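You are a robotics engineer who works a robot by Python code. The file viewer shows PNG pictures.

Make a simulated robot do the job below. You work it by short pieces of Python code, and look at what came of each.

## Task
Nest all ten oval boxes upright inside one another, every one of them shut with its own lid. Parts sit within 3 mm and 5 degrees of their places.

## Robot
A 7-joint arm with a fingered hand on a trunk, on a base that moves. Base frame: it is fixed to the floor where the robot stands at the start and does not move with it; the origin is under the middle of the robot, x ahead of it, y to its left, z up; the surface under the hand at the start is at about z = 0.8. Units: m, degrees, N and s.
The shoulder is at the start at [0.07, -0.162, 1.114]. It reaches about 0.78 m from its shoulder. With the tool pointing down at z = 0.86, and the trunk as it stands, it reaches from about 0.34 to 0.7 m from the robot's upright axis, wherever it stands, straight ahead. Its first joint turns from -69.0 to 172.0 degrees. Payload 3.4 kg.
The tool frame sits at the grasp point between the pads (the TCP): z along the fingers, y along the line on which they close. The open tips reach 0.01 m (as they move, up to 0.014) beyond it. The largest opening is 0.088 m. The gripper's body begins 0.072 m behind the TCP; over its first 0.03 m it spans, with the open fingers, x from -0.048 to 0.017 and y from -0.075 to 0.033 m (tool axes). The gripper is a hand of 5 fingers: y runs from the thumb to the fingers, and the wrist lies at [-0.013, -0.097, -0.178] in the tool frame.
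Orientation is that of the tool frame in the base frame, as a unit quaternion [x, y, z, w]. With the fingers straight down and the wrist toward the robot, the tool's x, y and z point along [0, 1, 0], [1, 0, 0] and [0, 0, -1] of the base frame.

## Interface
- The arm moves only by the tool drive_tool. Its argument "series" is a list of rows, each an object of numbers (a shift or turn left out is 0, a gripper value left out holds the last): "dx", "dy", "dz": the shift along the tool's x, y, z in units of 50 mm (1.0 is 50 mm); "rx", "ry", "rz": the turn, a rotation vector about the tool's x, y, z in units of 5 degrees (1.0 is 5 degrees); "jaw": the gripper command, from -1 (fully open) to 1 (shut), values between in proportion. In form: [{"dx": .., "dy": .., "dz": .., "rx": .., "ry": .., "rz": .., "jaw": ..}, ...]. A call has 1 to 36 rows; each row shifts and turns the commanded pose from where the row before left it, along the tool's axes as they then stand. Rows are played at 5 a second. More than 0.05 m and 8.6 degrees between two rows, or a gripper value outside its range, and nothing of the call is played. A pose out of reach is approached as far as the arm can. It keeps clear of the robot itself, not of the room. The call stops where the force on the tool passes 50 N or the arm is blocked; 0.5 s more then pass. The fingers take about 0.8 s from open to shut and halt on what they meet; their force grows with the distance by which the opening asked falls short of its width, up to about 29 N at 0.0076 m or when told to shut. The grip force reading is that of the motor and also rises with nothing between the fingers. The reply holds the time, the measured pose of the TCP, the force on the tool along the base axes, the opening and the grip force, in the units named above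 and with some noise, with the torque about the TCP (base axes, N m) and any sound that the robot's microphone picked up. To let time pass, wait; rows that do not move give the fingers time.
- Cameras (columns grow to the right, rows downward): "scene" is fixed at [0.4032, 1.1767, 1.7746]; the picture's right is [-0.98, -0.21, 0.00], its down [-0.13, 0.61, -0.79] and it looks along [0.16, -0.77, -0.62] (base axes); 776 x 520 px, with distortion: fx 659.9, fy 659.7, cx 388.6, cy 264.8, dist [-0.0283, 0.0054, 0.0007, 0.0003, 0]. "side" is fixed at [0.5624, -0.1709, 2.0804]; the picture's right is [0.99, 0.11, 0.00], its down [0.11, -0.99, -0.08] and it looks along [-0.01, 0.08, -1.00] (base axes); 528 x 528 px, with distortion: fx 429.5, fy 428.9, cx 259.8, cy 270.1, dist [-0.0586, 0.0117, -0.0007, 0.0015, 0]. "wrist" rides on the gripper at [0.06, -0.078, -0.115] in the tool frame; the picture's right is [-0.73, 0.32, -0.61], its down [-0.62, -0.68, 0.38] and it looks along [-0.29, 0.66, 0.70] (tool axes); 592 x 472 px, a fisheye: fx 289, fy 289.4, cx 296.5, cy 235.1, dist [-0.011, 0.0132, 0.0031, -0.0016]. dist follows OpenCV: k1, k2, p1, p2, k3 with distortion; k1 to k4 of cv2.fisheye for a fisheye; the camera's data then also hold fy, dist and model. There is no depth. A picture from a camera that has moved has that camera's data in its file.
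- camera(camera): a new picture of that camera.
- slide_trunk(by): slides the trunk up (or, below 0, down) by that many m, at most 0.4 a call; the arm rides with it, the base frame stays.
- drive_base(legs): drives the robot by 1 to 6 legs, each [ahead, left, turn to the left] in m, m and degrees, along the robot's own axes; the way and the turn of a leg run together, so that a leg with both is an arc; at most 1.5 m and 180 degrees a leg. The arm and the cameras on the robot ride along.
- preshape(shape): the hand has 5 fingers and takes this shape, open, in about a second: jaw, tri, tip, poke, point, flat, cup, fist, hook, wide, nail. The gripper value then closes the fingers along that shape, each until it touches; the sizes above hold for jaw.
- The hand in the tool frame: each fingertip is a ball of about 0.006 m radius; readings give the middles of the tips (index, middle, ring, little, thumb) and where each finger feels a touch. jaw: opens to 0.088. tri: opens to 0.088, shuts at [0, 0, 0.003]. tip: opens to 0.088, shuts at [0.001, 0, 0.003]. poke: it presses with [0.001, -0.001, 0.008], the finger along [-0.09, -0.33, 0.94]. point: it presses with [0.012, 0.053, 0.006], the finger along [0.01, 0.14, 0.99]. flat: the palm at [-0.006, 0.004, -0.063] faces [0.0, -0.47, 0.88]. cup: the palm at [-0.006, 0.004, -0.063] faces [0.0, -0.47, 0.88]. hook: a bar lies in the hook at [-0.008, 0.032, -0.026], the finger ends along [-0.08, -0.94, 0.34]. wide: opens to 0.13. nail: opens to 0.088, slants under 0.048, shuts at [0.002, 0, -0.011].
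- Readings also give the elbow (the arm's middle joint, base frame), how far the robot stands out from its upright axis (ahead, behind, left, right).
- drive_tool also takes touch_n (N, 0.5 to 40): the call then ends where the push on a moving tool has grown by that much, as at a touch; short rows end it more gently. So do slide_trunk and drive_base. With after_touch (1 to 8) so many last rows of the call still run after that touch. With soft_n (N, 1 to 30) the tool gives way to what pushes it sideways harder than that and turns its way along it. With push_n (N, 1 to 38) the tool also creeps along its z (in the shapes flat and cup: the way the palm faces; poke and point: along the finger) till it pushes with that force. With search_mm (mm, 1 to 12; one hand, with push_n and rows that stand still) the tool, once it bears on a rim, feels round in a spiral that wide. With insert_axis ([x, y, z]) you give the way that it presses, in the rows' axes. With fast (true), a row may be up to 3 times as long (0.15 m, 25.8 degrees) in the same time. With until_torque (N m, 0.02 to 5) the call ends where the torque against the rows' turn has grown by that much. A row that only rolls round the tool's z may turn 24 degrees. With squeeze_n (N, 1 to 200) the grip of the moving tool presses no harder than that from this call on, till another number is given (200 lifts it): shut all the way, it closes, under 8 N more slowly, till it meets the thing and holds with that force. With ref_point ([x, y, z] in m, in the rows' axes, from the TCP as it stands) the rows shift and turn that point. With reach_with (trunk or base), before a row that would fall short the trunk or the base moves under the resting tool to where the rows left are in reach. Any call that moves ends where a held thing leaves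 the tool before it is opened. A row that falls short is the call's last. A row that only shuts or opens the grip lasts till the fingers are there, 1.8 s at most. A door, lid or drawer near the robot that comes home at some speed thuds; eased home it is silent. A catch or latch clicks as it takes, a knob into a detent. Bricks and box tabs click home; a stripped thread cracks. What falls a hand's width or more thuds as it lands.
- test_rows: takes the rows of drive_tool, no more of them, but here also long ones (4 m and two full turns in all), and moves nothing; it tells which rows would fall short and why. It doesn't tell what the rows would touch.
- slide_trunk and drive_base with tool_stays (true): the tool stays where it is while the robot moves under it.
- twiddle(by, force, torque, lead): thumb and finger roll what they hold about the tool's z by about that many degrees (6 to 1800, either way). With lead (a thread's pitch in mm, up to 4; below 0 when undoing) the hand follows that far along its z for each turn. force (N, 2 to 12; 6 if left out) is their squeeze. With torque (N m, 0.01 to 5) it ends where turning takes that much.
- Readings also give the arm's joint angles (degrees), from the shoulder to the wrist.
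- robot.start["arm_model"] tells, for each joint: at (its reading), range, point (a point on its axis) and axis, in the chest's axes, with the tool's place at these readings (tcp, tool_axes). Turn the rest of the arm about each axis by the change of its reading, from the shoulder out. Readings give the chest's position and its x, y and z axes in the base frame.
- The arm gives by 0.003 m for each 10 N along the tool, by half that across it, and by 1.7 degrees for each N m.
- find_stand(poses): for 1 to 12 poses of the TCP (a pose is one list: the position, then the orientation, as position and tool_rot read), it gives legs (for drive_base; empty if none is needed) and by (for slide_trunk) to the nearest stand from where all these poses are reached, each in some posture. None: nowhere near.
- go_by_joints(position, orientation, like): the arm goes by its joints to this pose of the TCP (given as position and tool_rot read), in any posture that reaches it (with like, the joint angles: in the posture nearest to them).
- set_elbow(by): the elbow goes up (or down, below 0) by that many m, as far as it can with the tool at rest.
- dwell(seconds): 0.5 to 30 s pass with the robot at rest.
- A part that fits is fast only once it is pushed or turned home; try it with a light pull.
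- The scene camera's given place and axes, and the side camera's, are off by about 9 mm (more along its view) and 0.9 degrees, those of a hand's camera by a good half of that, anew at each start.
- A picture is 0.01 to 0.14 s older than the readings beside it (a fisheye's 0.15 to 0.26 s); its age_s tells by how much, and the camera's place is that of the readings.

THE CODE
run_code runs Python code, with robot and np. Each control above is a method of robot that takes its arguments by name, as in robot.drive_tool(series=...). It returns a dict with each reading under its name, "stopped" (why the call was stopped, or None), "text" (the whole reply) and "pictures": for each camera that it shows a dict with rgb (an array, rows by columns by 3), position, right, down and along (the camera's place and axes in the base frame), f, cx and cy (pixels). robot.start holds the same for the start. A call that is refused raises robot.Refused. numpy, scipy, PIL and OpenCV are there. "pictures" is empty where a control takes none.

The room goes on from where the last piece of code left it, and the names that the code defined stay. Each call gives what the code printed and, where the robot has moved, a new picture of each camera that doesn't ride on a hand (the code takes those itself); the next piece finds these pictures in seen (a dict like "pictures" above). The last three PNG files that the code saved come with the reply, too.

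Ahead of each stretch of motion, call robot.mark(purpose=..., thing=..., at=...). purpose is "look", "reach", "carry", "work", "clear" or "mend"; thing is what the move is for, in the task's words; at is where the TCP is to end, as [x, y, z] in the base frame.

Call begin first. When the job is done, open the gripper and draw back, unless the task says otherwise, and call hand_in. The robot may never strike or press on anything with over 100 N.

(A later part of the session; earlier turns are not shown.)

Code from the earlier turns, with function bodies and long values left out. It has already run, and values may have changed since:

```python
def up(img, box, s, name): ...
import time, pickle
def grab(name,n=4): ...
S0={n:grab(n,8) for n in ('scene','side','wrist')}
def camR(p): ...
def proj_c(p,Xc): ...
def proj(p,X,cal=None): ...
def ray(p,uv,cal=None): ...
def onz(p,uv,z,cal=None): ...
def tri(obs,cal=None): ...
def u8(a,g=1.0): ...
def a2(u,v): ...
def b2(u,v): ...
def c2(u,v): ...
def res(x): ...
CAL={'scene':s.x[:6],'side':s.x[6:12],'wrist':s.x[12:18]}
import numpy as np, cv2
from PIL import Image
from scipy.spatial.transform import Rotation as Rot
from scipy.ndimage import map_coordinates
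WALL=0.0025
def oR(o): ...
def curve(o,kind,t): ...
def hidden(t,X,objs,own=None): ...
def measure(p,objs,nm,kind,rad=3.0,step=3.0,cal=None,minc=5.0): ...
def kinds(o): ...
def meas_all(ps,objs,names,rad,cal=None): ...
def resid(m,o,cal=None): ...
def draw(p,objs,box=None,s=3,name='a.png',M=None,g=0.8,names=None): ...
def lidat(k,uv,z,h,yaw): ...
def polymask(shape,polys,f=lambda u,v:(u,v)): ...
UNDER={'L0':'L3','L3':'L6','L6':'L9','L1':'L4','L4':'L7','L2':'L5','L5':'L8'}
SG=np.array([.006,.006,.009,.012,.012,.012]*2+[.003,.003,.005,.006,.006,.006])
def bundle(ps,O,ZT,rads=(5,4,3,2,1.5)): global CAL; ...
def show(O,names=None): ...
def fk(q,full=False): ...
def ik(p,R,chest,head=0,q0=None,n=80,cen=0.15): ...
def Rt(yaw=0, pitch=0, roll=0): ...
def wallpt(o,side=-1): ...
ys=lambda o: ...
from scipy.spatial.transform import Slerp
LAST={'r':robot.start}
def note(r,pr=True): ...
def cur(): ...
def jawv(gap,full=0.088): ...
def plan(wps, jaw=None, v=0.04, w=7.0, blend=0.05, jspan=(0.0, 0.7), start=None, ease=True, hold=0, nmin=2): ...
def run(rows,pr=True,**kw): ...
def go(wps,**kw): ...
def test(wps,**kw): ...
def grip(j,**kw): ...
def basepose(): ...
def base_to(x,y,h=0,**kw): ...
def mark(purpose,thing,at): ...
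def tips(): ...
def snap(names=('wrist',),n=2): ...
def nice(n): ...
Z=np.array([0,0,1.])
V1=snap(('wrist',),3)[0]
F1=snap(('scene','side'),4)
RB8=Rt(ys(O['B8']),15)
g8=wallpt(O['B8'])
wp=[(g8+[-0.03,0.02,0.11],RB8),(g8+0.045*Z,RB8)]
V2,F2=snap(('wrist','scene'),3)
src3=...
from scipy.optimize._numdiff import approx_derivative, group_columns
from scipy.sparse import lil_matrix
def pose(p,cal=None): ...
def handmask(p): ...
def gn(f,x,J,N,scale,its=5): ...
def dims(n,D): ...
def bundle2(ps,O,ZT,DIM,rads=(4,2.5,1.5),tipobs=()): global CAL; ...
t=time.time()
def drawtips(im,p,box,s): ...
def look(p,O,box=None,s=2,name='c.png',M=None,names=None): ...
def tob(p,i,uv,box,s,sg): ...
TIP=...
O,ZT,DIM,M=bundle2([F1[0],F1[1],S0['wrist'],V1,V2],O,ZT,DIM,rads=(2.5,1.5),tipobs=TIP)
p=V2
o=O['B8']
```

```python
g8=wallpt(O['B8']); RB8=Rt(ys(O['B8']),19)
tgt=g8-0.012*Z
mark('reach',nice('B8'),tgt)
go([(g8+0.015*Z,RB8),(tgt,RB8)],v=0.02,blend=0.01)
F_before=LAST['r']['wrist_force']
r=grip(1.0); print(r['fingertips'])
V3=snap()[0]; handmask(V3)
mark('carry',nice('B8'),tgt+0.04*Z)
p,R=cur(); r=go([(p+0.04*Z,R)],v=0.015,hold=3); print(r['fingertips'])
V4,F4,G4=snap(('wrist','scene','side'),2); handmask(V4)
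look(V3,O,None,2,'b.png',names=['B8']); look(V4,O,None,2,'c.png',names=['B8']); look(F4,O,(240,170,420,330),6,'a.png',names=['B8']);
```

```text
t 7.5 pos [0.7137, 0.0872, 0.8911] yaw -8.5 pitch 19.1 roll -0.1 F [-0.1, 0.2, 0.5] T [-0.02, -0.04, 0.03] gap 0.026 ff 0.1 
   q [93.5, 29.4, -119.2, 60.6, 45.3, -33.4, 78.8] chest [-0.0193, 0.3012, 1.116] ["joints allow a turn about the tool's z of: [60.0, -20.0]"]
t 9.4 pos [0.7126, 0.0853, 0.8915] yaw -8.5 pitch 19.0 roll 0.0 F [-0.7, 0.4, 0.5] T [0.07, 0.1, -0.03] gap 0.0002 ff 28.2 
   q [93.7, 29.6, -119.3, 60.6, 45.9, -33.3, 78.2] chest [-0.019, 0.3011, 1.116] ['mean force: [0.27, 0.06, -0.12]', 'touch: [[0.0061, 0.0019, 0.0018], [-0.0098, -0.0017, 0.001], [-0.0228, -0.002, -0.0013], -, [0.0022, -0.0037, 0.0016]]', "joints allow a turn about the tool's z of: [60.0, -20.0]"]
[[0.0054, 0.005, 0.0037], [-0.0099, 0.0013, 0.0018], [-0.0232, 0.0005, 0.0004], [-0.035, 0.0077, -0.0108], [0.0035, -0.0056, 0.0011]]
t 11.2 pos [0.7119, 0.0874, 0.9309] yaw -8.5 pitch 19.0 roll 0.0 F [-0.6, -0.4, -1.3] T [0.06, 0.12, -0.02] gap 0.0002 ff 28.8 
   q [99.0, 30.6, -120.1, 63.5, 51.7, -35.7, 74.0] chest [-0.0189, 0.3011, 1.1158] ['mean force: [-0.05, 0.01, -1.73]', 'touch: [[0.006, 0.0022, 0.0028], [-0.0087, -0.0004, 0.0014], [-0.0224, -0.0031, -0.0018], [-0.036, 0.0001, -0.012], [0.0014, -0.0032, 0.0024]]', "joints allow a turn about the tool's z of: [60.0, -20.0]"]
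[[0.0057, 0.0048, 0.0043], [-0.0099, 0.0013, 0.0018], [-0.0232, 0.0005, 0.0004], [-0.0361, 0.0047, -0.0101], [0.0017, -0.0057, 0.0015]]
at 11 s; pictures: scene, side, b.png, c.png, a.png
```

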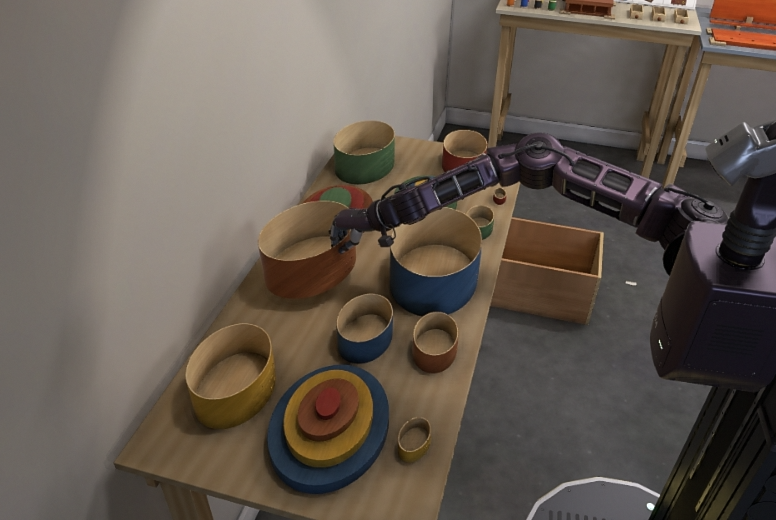

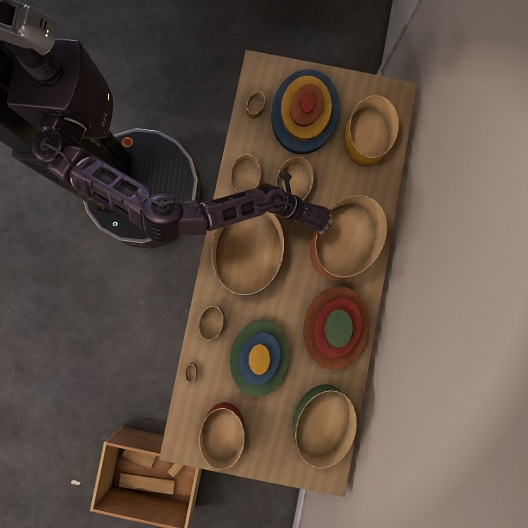

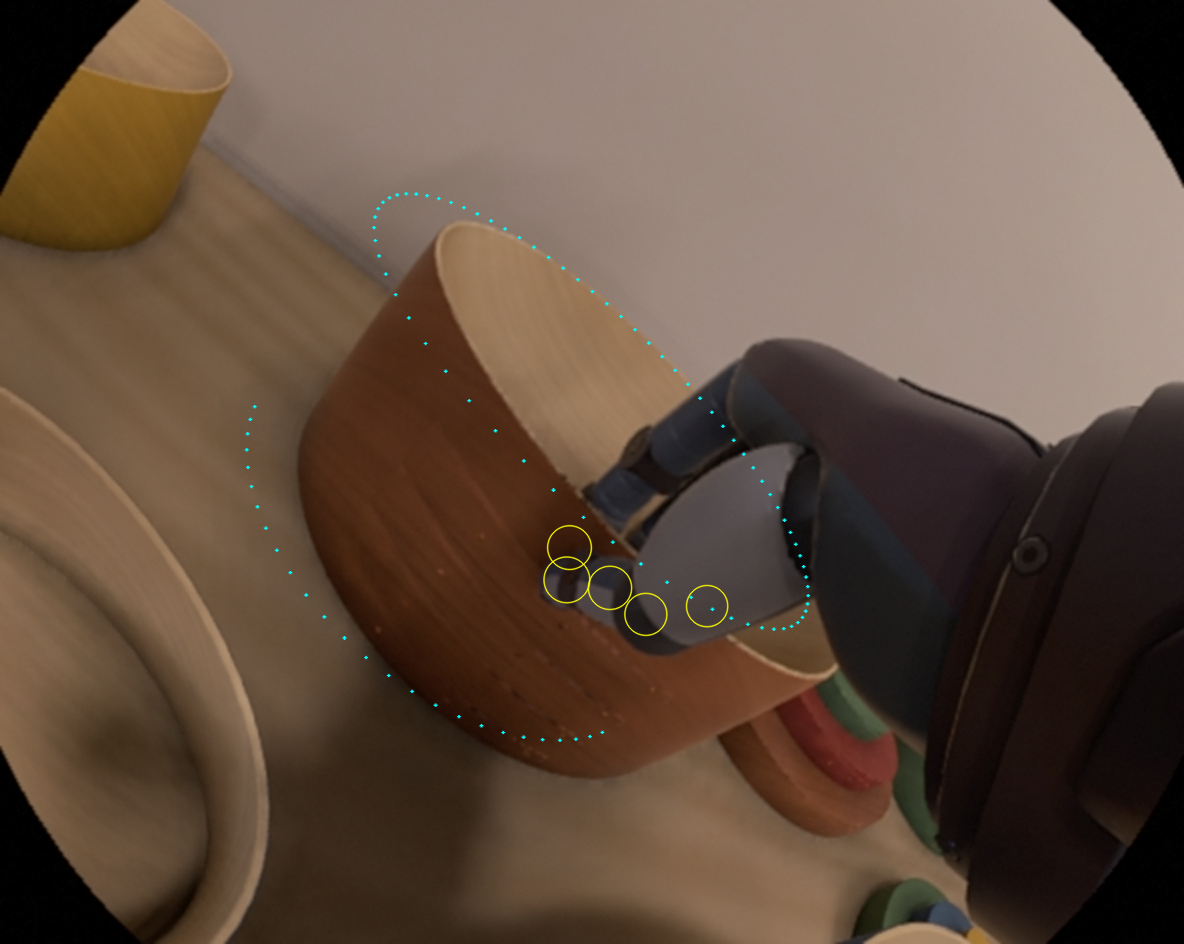

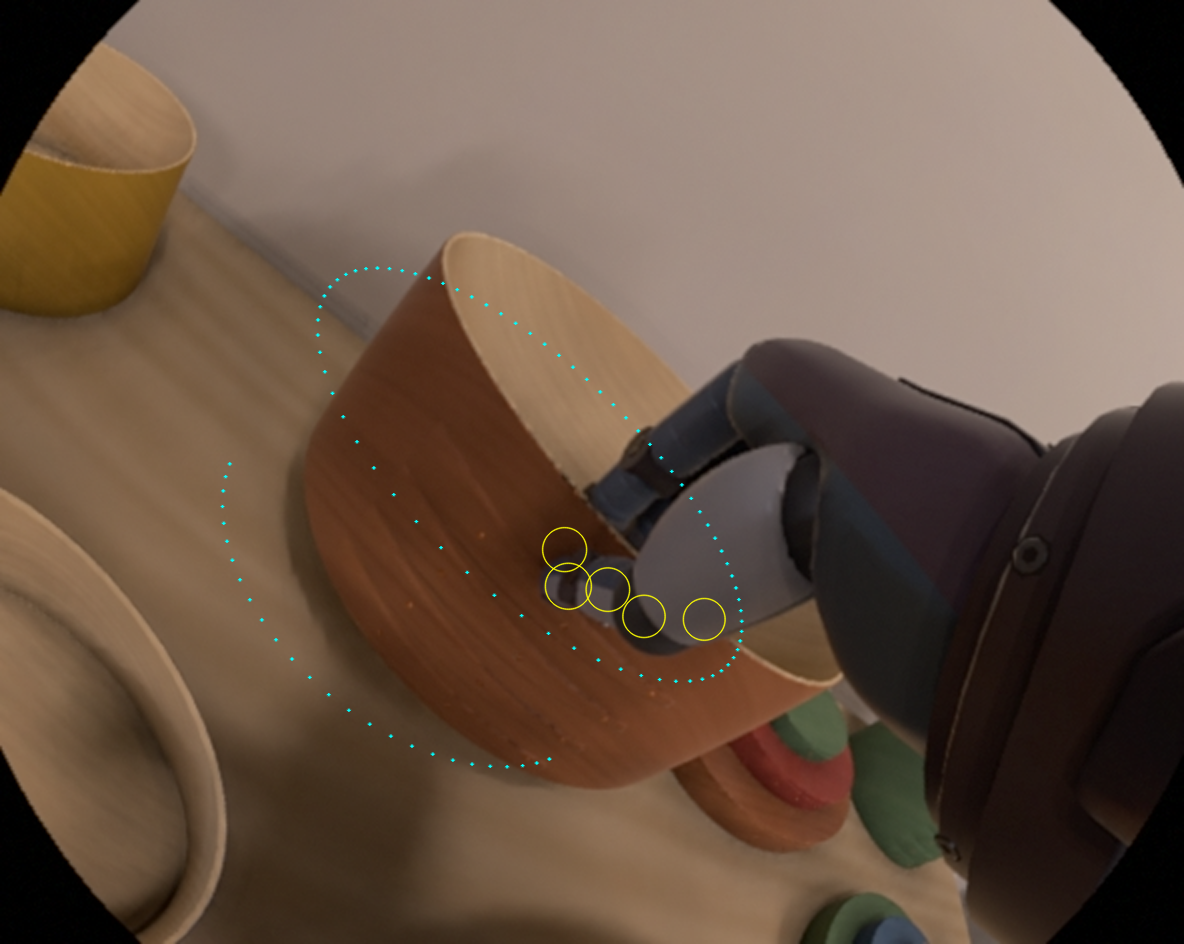

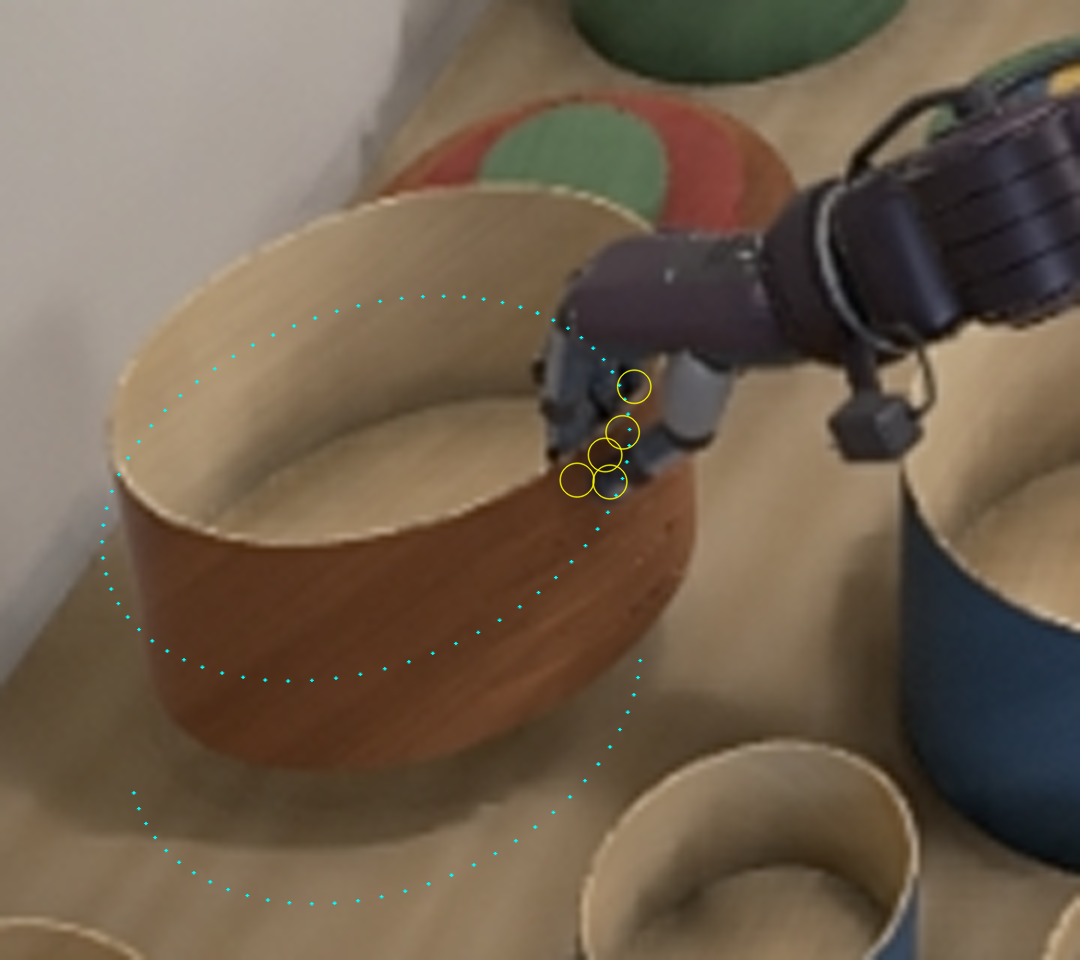

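```python
src4=r'''
def setpose(o,c,R):
    o=dict(o); o['x'],o['y'],o['z']=c; z=R[:,2]; ax=np.cross(Z,z); s=np.linalg.norm(ax)
    rv=ax/s*np.arctan2(s,z[2]) if s>1e-9 else np.zeros(3); o['tx'],o['ty']=rv[:2]
    Y=Rot.from_rotvec(rv).as_matrix().T@R; o['yaw']=np.arctan2(Y[1,0],Y[0,0]); return o
def oc(o): return np.array([o['x'],o['y'],o['z']])
def moved(o,d=(0,0,0),rv=(0,0,0),about=None):
    Q=Rot.from_rotvec(rv).as_matrix(); a=oc(o) if about is None else np.array(about)
    return setpose(o,a+Q@(oc(o)-a)+d,Q@oR(o))
def inhand(o,tool=None):
    P,R=tool or cur(); return R.T@(oc(o)-P),R.T@oR(o)
def fromhand(o,H,tool=None):
    P,R=tool or cur(); return setpose(o,P+R@H[0],R@H[1])
def toolfor(o,H):
    R=oR(o)@H[1].T; return oc(o)-R@H[0],R
def fit(ps,O,names,free=('x','y','yaw'),rads=(5,3,2,1.5),view=False,fixed=(),pr=True,prior=None):
    # fits the poses of names; with view, the hand camera's own place too (held by the fixed objects)
    O={k:dict(v) for k,v in O.items()}; W=[p for p in ps if p['name']=='wrist'] if view else []
    fr={n:(free[n] if isinstance(free,dict) else free) for n in names}
    idx=[(n,k) for n in names for k in fr[n]]; x=np.r_[[O[n].get(k,0.) for n,k in idx],np.ravel([p.get('d',np.zeros(6)) for p in W])]; x0=x.copy(); x0[len(idx):]=0; ni=len(idx)
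    sg=np.r_[[(prior or {}).get(k,0.01 if k in 'xyz' else 0.15) for n,k in idx],np.tile([.001]*3+[.002]*3,len(W))]
    def unpack(x):
        for (n,k),v in zip(idx,x): O[n][k]=v
        for j,p in enumerate(W): p['d']=x[ni+6*j:ni+6*j+6].copy()
    for rad in rads:
        unpack(x); M=meas_all(ps,O,list(names)+list(fixed),rad)
        if not M: print('nothing measured'); return O,M
        def f(x):
            unpack(x); return np.concatenate([resid(m,O[m[1]])/0.5 for m in M]+[(x-x0)/sg])
        N=sum(len(m[3]) for m in M); J=lil_matrix((N+len(x),len(x)),dtype=int); r=0
        for m in M:
            k=len(m[3])
            for i,(n,_) in enumerate(idx):
                if n==m[1]: J[r:r+k,i]=1
            for j,p in enumerate(W):
                if p is m[0]: J[r:r+k,ni+6*j:ni+6*j+6]=1
            r+=k
        for i in range(len(x)): J[N+i,i]=1
        x,sd=gn(f,x,J,N,rad/2.0,5)
    unpack(x)
    if pr:
        print(' '.join('%s/%s/%s:%d(%.2f)'%(m[0]['name'][:2],m[1],m[2],len(m[3]),np.median(np.abs(resid(m,O[m[1]])/m[3][:,5]))) for m in M if m[1] in names))
        show(O,names)
        if W: print('view',[np.round(p['d']*1000,1) for p in W])
    return O,M
def edgemap(p,s=1.2):
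    if ('_E',s) not in p:
        g=cv2.GaussianBlur(p['rgb'],(0,0),s); gx=cv2.Sobel(g,cv2.CV_32F,1,0)/8; gy=cv2.Sobel(g,cv2.CV_32F,0,1)/8
        if p.get('mask') is not None: gx[p['mask']]=0; gy[p['mask']]=0
        p[('_E',s)]=(gx,gy)
    return p[('_E',s)]
def score(ps,o,s=1.5):
    t=np.linspace(0,2*np.pi,60,endpoint=False); tot=0
    for p in ps:
        gx,gy=edgemap(p,s); H,W=gx.shape[:2]; t0,_=pose(p)
        for k in ('top','bot'):
            X,N=curve(o,k,t); uv=proj(p,X); T=np.roll(uv,-1,0)-np.roll(uv,1,0); T/=np.linalg.norm(T,axis=1)[:,None]+1e-9
            ok=(uv[:,0]>1)&(uv[:,0]<W-2)&(uv[:,1]>1)&(uv[:,1]<H-2)
            if k=='bot': ok&=((t0-X)*N).sum(1)>0
            i,j=uv[ok,1].round().astype(int),uv[ok,0].round().astype(int)
            tot+=np.minimum(np.linalg.norm(gx[i,j]*T[ok,1:2]-gy[i,j]*T[ok,0:1],axis=1),8).sum()
    return tot
def coarse(ps,o,sd=(0.002,0.002,0.002),sr=(3,3,10),about=None,n=250,its=6,seed=0):
    rg=np.random.default_rng(seed); m=np.zeros(6); C=np.diag(np.r_[sd,np.radians(sr)]**2+1e-14); best=(-1,None)
    for it in range(its):
        S=rg.multivariate_normal(m,C,n); S[0]=m; sc=np.array([score(ps,moved(o,s[:3],s[3:],about),3.0 if it<3 else 1.5) for s in S])
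        E=S[np.argsort(-sc)[:max(n//12,10)]]; m=E.mean(0); C=np.cov(E.T)+0.1*C
    return moved(o,m[:3],m[3:],about)
ALL6=('x','y','z','yaw','tx','ty')
'''
exec(src4)
t=time.time()
Q=dict(O); Q['B8']=coarse([V4,F4,G4],moved(O['B8'],0.04*Z,(0,0,np.radians(-12)),g8),about=cur()[0])
show(Q,['B8']); O,M=fit([V4,F4,G4],Q,['B8'],ALL6,view=True,fixed=['B9','B6']); print(time.time()-t)
H8=inhand(O['B8']); print(H8)
look(V4,O,None,2,'c.png',M,names=['B8','B9']);
```

```text
B8 x 0.7952 y 0.0498 z 0.9428 yaw 67.0  len 239.2 wid 181.3 h 103.2 tilt -0.0 1.3
wr/B8/rim:70(0.07) wr/B8/bot:65(0.10) sc/B8/rim:74(0.11) sc/B8/bot:38(0.08) si/B8/rim:70(0.10) si/B8/bot:19(0.08)
B8 x 0.7941 y 0.0508 z 0.9432 yaw 66.7  len 239.2 wid 181.3 h 103.2 tilt -0.1 1.5
view [array([-0.1,  0. , -1.3, -1.2, -0. , -0.3])]
7.955996751785278
(array([-0.02406631,  0.08600533,  0.01665135]), array([[ 0.9665935 ,  0.25623779,  0.00626087],
       [ 0.23798163, -0.90626287,  0.34935993],
       [ 0.09519321, -0.33619906, -0.93696768]]))
at 11 s; pictures: c.png
```

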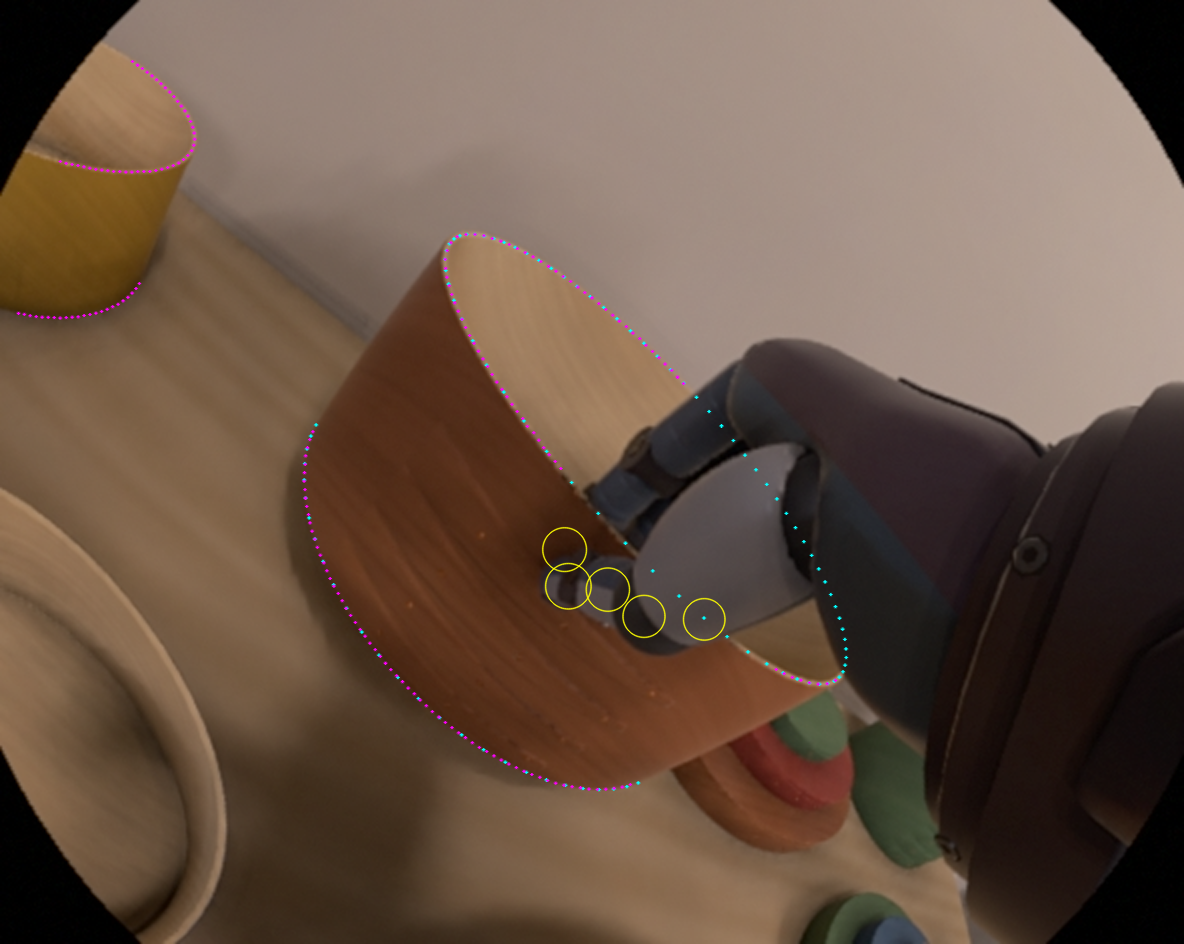

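```python
def above(n,host,dz,tilt=0.0):
    # pose of n, level and centred over host, its bottom dz over the host's rim
    o=dict(O[n]); h=O[host]; o.update(x=h['x'],y=h['y'],z=h['z']+dz+o['h'],yaw=h['yaw'],tx=0.,ty=0.); return o
T=above('B8','B9',0.012); pT,RT=toolfor(T,H8); p,R=cur()
zc=pT[2]+0.022
Rm=Slerp([0,1],Rot.from_matrix([R,RT]))(0.25).as_matrix()
wp=[(np.r_[p[:2],zc],Rm),(np.r_[pT[:2],zc],RT),(pT,RT)]
print(pT); test(wp,v=0.025,blend=[0.04,0.015])
mark('carry',nice('B8'),pT-0.1*Z)
go(wp,v=0.025,w=4,blend=[0.04,0.015])
def check(n,H,fixed,cams=('wrist','scene','side'),rads=(5,3,2,1.5),co=False,**kw):
    global O,PS,M
    PS=snap(cams,2)
    for p in PS:
        if p['name']=='wrist': handmask(p)
    O[n]=fromhand(O[n],H)
    if co: O[n]=coarse(PS,O[n],about=cur()[0],**kw)
    O,M=fit(PS,O,[n],ALL6,view=True,fixed=fixed,rads=rads); return inhand(O[n])
H8=check('B8',H8,['B9','B4','B3']); show(O,['B9'])
look(PS[0],O,None,2,'c.png',M,names=['B8','B9']);
```

```text
[ 0.428123   -0.00628139  1.01443182]
every row is in reach
fingertips at the last pose, as now bent (base frame): [[0.433, -0.001, 1.011], [0.433, -0.016, 1.012], [0.435, -0.029, 1.013], [0.437, -0.042, 1.024], [0.423, -0.006, 1.01]]
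t 16.0 pos [0.43, -0.0066, 1.0144] yaw 12.6 pitch 20.6 roll 0.1 F [1.1, 0.0, -1.6] T [0.01, 0.16, -0.02] gap 0.0002 ff 28.5 
   q [130.3, 96.0, -119.5, 127.9, 69.8, -47.6, 27.9] chest [-0.0208, 0.2997, 1.1124] ['touch: [[0.0063, 0.0019, 0.0026], [-0.0102, -0.0015, 0.0007], [-0.0228, -0.0029, -0.0012], [-0.0361, -0.0009, -0.0127], [-0.0005, -0.0037, 0.0031]]', "joints allow a turn about the tool's z of: [50.0, -110.0]"]
wr/B8/rim:69(0.05) wr/B8/bot:62(0.09) sc/B8/rim:74(0.09) sc/B8/bot:36(0.16) si/B8/rim:81(0.11)
B8 x 0.5177 y -0.0128 z 1.0279 yaw 87.6  len 239.2 wid 181.3 h 103.2 tilt -1.4 -0.5
view [array([ 1.2, -0.1, -0.7, -1. , -1.3, -1.3])]
B9 x 0.5177 y -0.0110 z 0.9135 yaw 87.8  len 262.2 wid 199.8 h 113.7 tilt 0.0 0.0
at 16 s; pictures: scene, side, c.png
```

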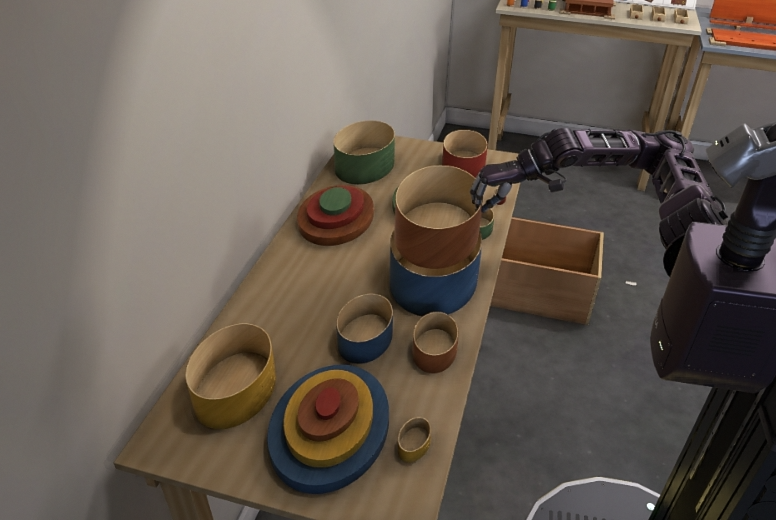

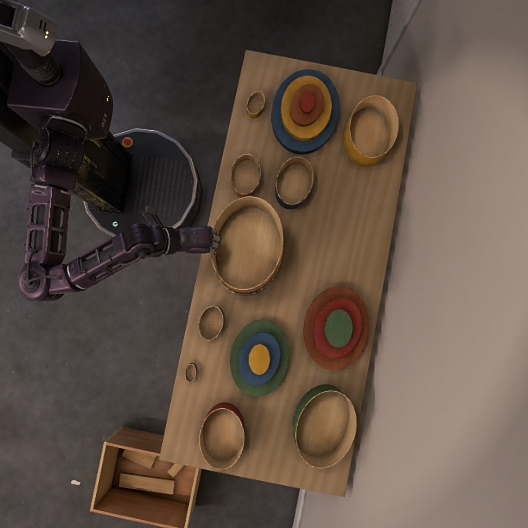

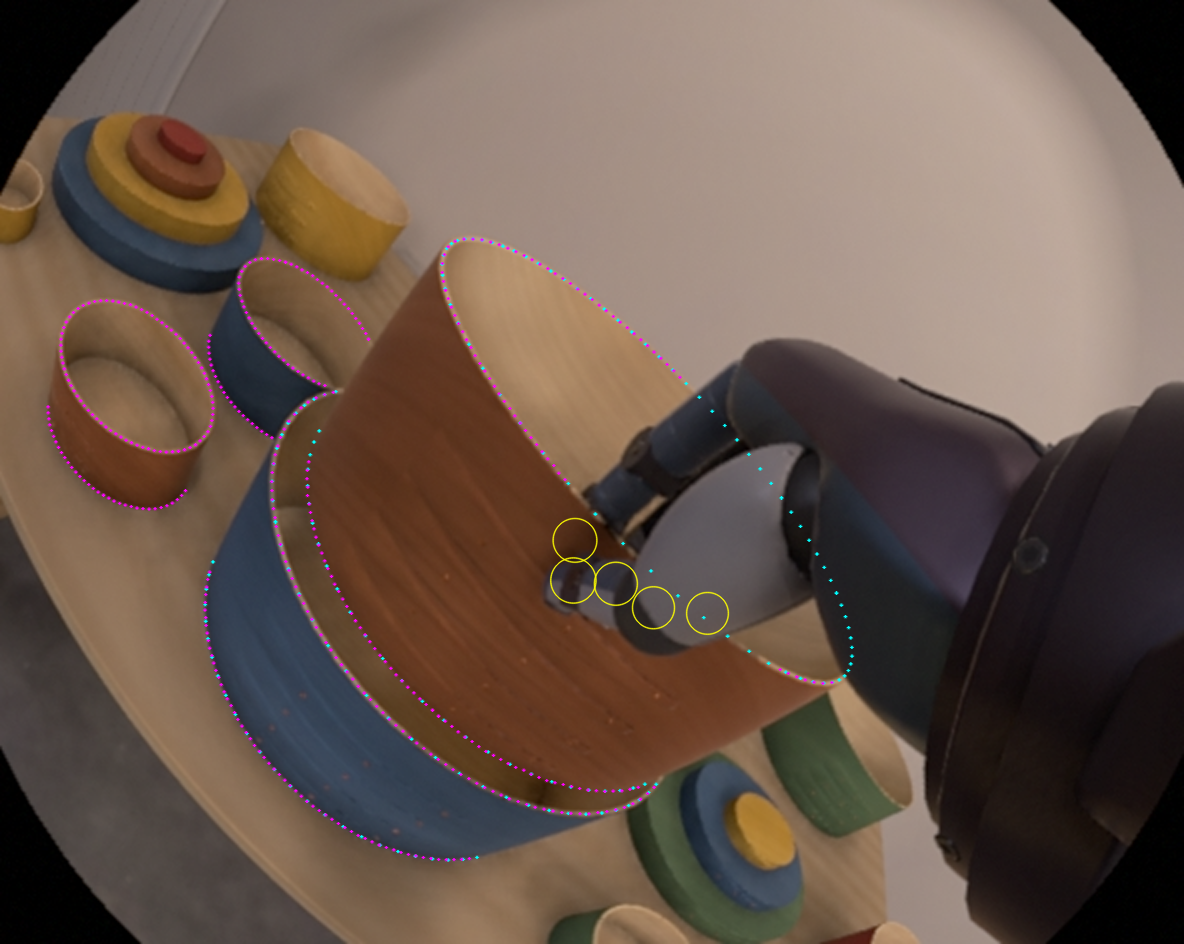

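```python
FLOOR=0.0035
def lowpose(n,host,H,tilt,thumb_over):
    h=O[host]; o=dict(O[n]); o.update(x=h['x'],y=h['y'],z=h['z'],yaw=h['yaw'],tx=0.,ty=0.)
    ax=np.array([np.cos(h['yaw']),np.sin(h['yaw']),0]); o=moved(o,rv=ax*np.radians(tilt),about=oc(o)-o['h']*Z)
    p,R=toolfor(o,H); th=p+R@np.array(LAST['r']['fingertips'][4]); dz=h['z']+thumb_over-th[2]
    return moved(o,dz*Z)
T=lowpose('B8','B9',H8,3.0,0.007); pT,RT=toolfor(T,H8); print(T,pT)
T1=above('B8','B9',-0.01); p1,R1=toolfor(T1,H8)
T2=lowpose('B8','B9',H8,2.0,0.03); p2,R2=toolfor(T2,H8)
go([(p1,R1),(p2,R2),(pT,RT)],v=0.015,blend=0.01,touch_n=5)
H8=check('B8',H8,['B9','B4','B3']); print(tips()[4]-O['B9']['z']*Z, 'bottom centre',oc(O['B8'])-oR(O['B8'])[:,2]*O['B8']['h'])
look(PS[0],O,(150,120,450,400),4,'c.png',None,names=['B8','B9']);
```

```text
{'kind': 'B', 'x': np.float64(0.5231124319284758), 'y': np.float64(-0.01120405350087237), 'z': np.float64(0.9325334699371834), 'yaw': np.float64(1.5317362771712069), 'a': np.float64(0.11961669670290621), 'b': np.float64(0.09065394646236982), 'h': np.float64(0.10319674415194635), 'tx': np.float64(0.002044659404677238), 'ty': np.float64(0.05231994023313904)} [ 0.43470794 -0.00491737  0.92464172]
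t 20.1 pos [0.4337, -0.0048, 0.9244] yaw 11.9 pitch 17.8 roll 2.6 F [-0.5, 0.4, -1.3] T [0.01, 0.16, 0.0] gap 0.0002 ff 28.5 
   q [117.3, 93.3, -127.9, 124.6, 54.4, -32.0, 38.0] chest [-0.0208, 0.3009, 1.1169] ['touch: [[0.0059, 0.002, 0.0032], [-0.0068, -0.0029, 0.0013], [-0.0225, -0.0038, -0.0011], [-0.0356, -0.0021, -0.0109], [0.0003, -0.0043, 0.0034]]', "joints allow a turn about the tool's z of: [130.0, 0.0]"]
wr/B8/rim:69(0.07) sc/B8/rim:71(0.09) si/B8/rim:74(0.11)
B8 x 0.5230 y -0.0135 z 0.9351 yaw 86.4  len 239.2 wid 181.3 h 103.2 tilt 1.6 1.3
view [array([ 1.6, -0.6, -0.6, -0.8, -0.6, -1.2])]
[ 0.42780846 -0.00461629  0.00678694] bottom centre [ 0.52071168 -0.0106812   0.83198508]
at 20 s; pictures: scene, side, c.png
```

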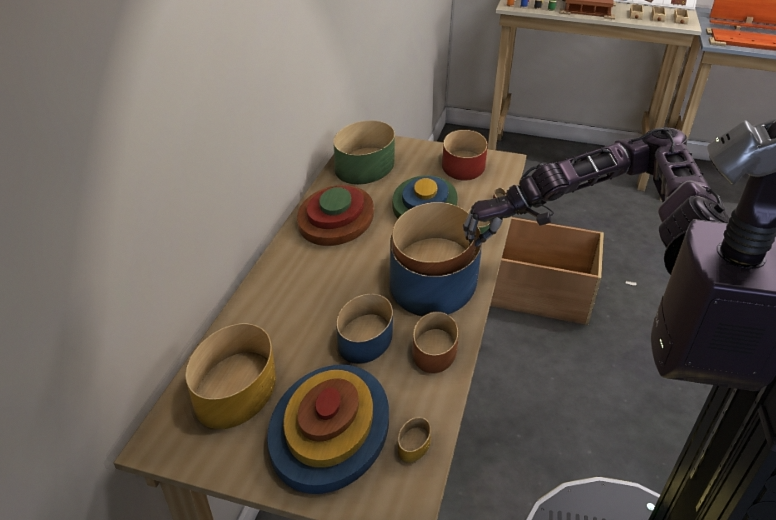

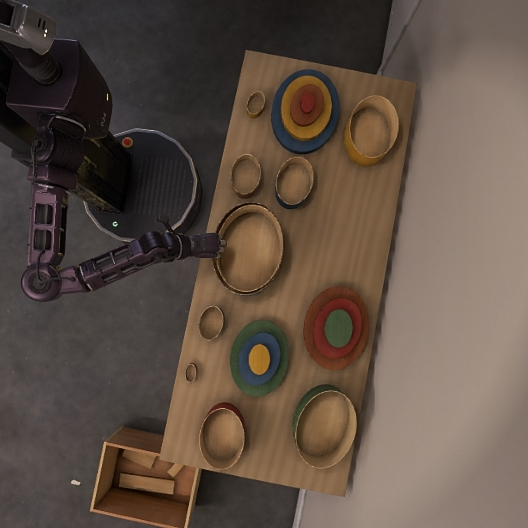

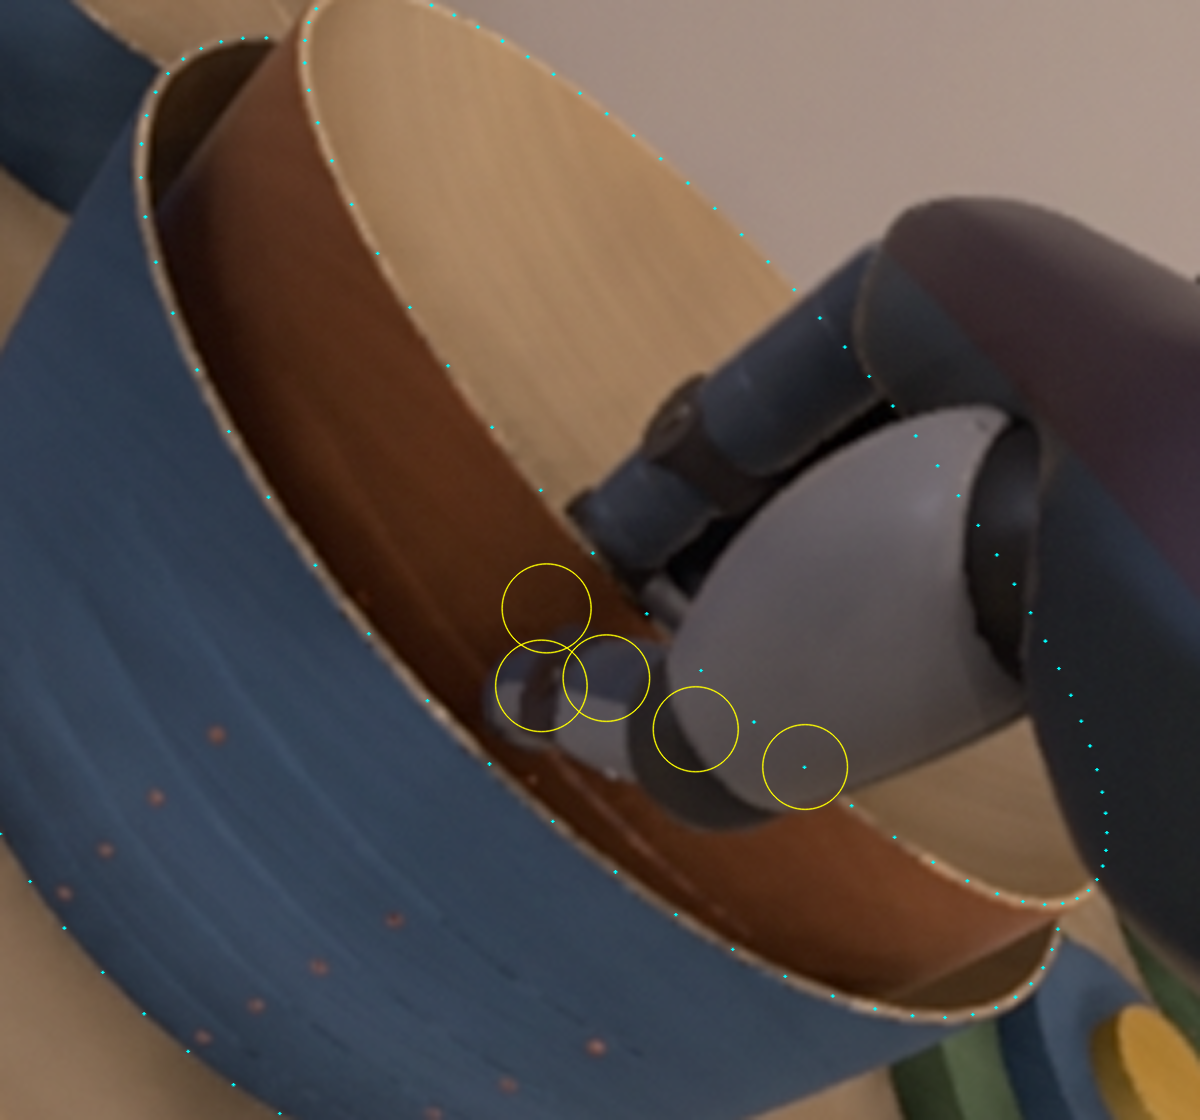

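```python
mark('clear',nice('B8'),cur()[0])
r=grip(jawv(0.012))
def nested(n,host,**kw):
    h=O[host]; O[n]=dict(O[n],x=h['x'],y=h['y'],yaw=h['yaw'],tx=0.,ty=0.,z=h['z']-h['h']+FLOOR+O[n]['h'],use=('rim',))
def rel(n,host):
    o,h=O[n],O[host]; d=oR(h).T@(oc(o)-oc(h))
    print('%s in %s: along long %.1f mm, toward far side %.1f mm, dz %.1f, yaw %.1f, tilt %.1f %.1f'%(n,host,d[0]*1000,-d[1]*1000,d[2]*1000,(np.degrees(o['yaw']-h['yaw'])+90)%180-90,np.degrees(o.get('tx',0)),np.degrees(o.get('ty',0))))
PS=snap(('wrist','scene','side'),2); handmask(PS[0]); nested('B8','B9')
look(PS[0],O,None,2,'c.png',None,names=['B8','B9']); look(PS[2],{},(195,190,305,305),8,'a.png');
```

```text
t 21.4 pos [0.4348, -0.0044, 0.9258] yaw 12.0 pitch 17.8 roll 2.7 F [1.8, 0.8, 4.4] T [0.02, 0.05, -0.01] gap 0.0132 ff 0.0 
   q [117.3, 93.3, -127.7, 124.5, 54.7, -31.9, 37.8] chest [-0.0201, 0.3019, 1.1158] ['mean force: [1.07, 0.43, 0.46]', 'touch: [-, -, -, -, [0.0033, -0.0172, 0.0056]]', "joints allow a turn about the tool's z of: [130.0, 0.0]"]
at 21 s; pictures: scene, side, c.png, a.png
```

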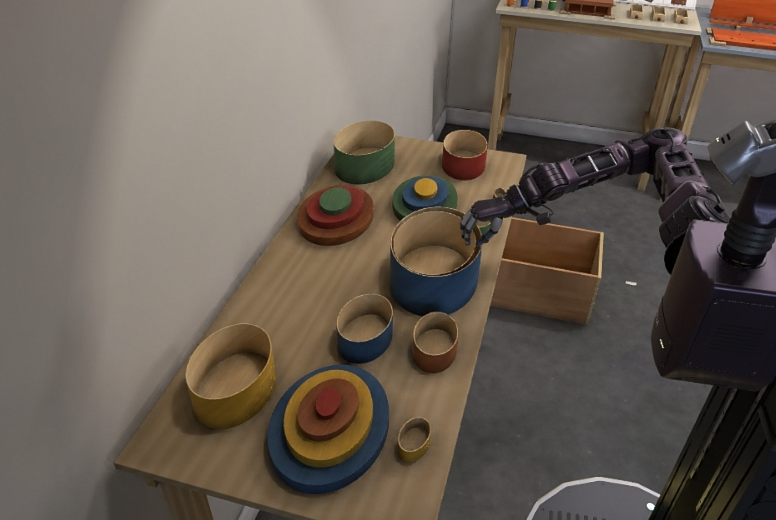

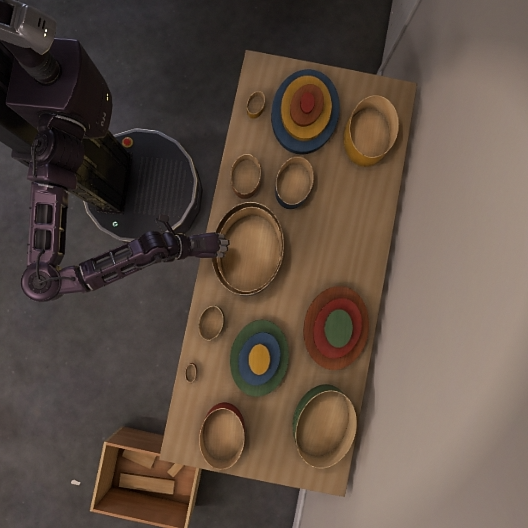

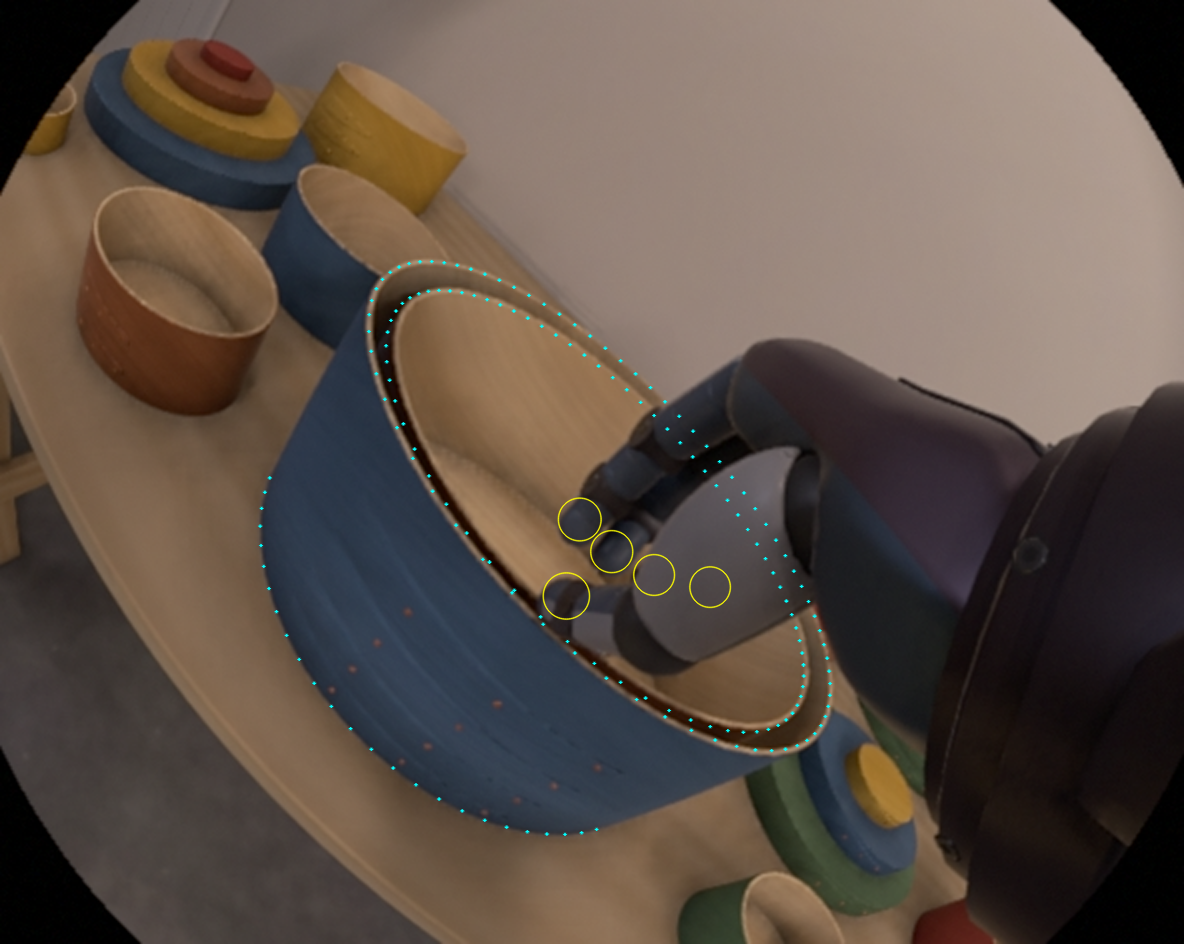

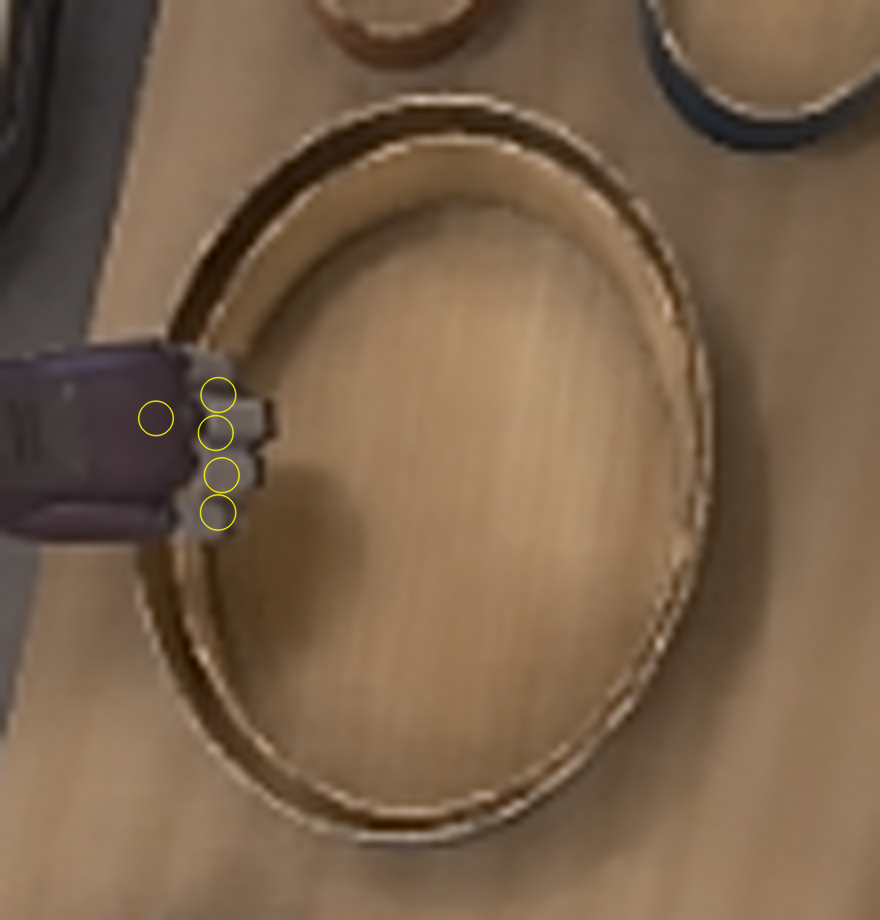

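```python
O['B8']['x']+=0.003; O['B8']['y']-=0.002
O,M=fit(PS,O,['B8','B9'],{'B8':('x','y','z','yaw'),'B9':('x','y','yaw')},view=True,fixed=['B3','B4'],rads=(2.5,2,1.5))
rel('B8','B9'); print('floor',O['B8']['z']-O['B8']['h']-ZT)
look(PS[0],O,(150,120,450,400),4,'c.png',M,names=['B8','B9']);
print(tips())
```

```text
wr/B8/rim:94(0.08) wr/B9/rim:102(0.08) wr/B9/bot:60(0.09) sc/B8/rim:56(0.26) sc/B9/rim:70(0.17) sc/B9/bot:29(0.13) si/B8/rim:64(0.14) si/B9/rim:72(0.14)
B8 x 0.5217 y -0.0123 z 0.9072 yaw 88.2  len 239.2 wid 181.3 h 103.2 tilt 0.0 0.0
B9 x 0.5174 y -0.0112 z 0.9135 yaw 88.0  len 262.2 wid 199.8 h 113.7 tilt 0.0 0.0
view [array([-0.3, -0.7,  0. , -1.7, -0.1, -2.3])]
B8 in B9: along long -1.0 mm, toward far side 4.3 mm, dz -6.3, yaw 0.1, tilt 0.0 0.0
floor 0.0042112310123281205
[[ 0.44633834  0.00309609  0.92701468]
 [ 0.44697471 -0.00997036  0.92632689]
 [ 0.45097452 -0.02443847  0.9280748 ]
 [ 0.4522108  -0.03835656  0.93756418]
 [ 0.42533319 -0.00652037  0.92068399]]
at 21 s; pictures: c.png
```

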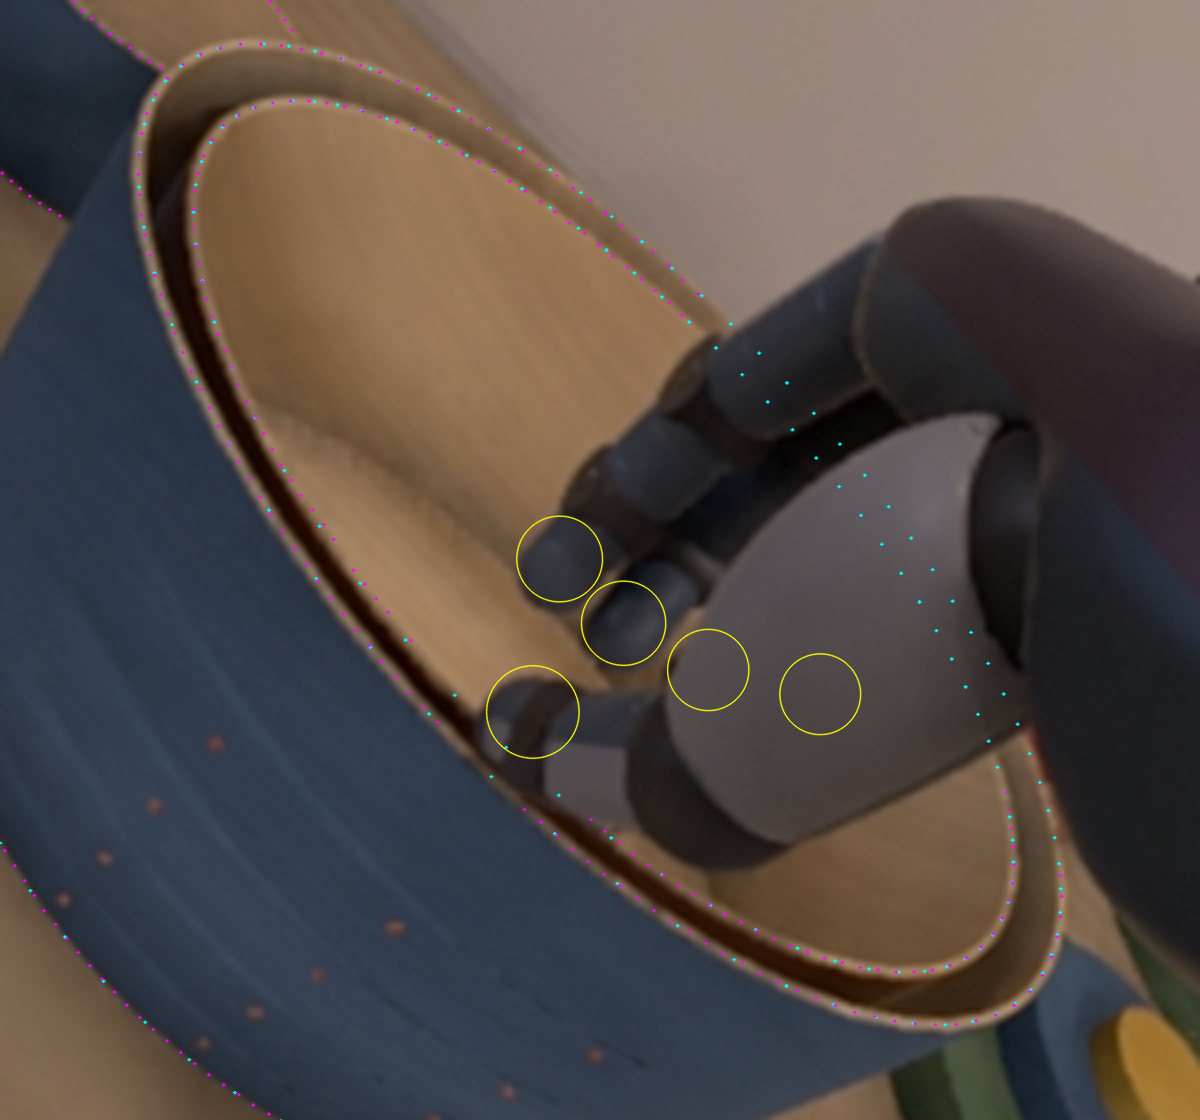

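```python
FLOOR=0.0042
def sdist(o,X):
    # signed distance of points to the outer oval in plan (+ outside), and outward normals
    t=np.linspace(0,2*np.pi,1441); C,N=curve(o,'top',t); X=np.atleast_2d(X)
    i=np.argmin(((X[:,None,:2]-C[None,:,:2])**2).sum(2),1); return ((X-C[i])[:,:2]*N[i][:,:2]).sum(1),N[i]
def udir(o): return np.array([np.sin(o['yaw']),-np.cos(o['yaw']),0])
def ldir(o): return np.array([np.cos(o['yaw']),np.sin(o['yaw']),0])
o=O['B8']; Rn=Rt(ys(o),8); mid=np.array([-0.0088,0.0284,0.0043])
X=wallpt(o)+udir(o)*(WALL/2+0.006+0.005)-0.005*Z
pt=X-Rn@mid; p,R=cur()
mark('work',nice('B8'),pt-udir(o)*0.009)
go([(np.r_[pt[:2],p[2]+0.012],Rn),(pt,Rn)],jaw=jawv(0.045),jspan=(0.15,0.6),v=0.012,w=4,blend=0.01)
T_=tips(); print(T_,'gap to inner wall',(-sdist(o,T_)[0]-WALL-0.006)*1000,'depth',(o['z']-T_[:,2])*1000)
PS=snap(); handmask(PS[0]); look(PS[0],O,(150,120,450,400),4,'c.png',None,names=['B8','B9']);
```

```text
t 23.7 pos [0.4144, -0.001, 0.9009] yaw -1.7 pitch 7.9 roll -0.1 F [-0.6, -0.4, 0.0] T [-0.03, 0.0, -0.02] gap 0.0449 ff 0.0 
   q [114.4, 87.4, -126.5, 131.3, 43.3, -53.0, 62.5] chest [-0.0214, 0.3017, 1.1123] ['touch: [-, -, -, -, [-0.0005, -0.0241, 0.0027]]', "joints allow a turn about the tool's z of: [50.0, -140.0]"]
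[[ 4.43128891e-01  2.94360000e-03  9.01408768e-01]
 [ 4.41799052e-01 -1.11244894e-02  9.00708491e-01]
 [ 4.42988995e-01 -2.54568828e-02  9.05102412e-01]
 [ 4.41506621e-01 -3.77955477e-02  9.15373727e-01]
 [ 3.85769683e-01  2.42224532e-04  8.94214056e-01]] gap to inner wall [  2.60985395   2.27964615   3.09240384   0.17106269 -54.24393925] depth [ 5.8014918   6.50176829  2.10784792 -8.16346727 12.99620406]
at 24 s; pictures: scene, side, c.png
```

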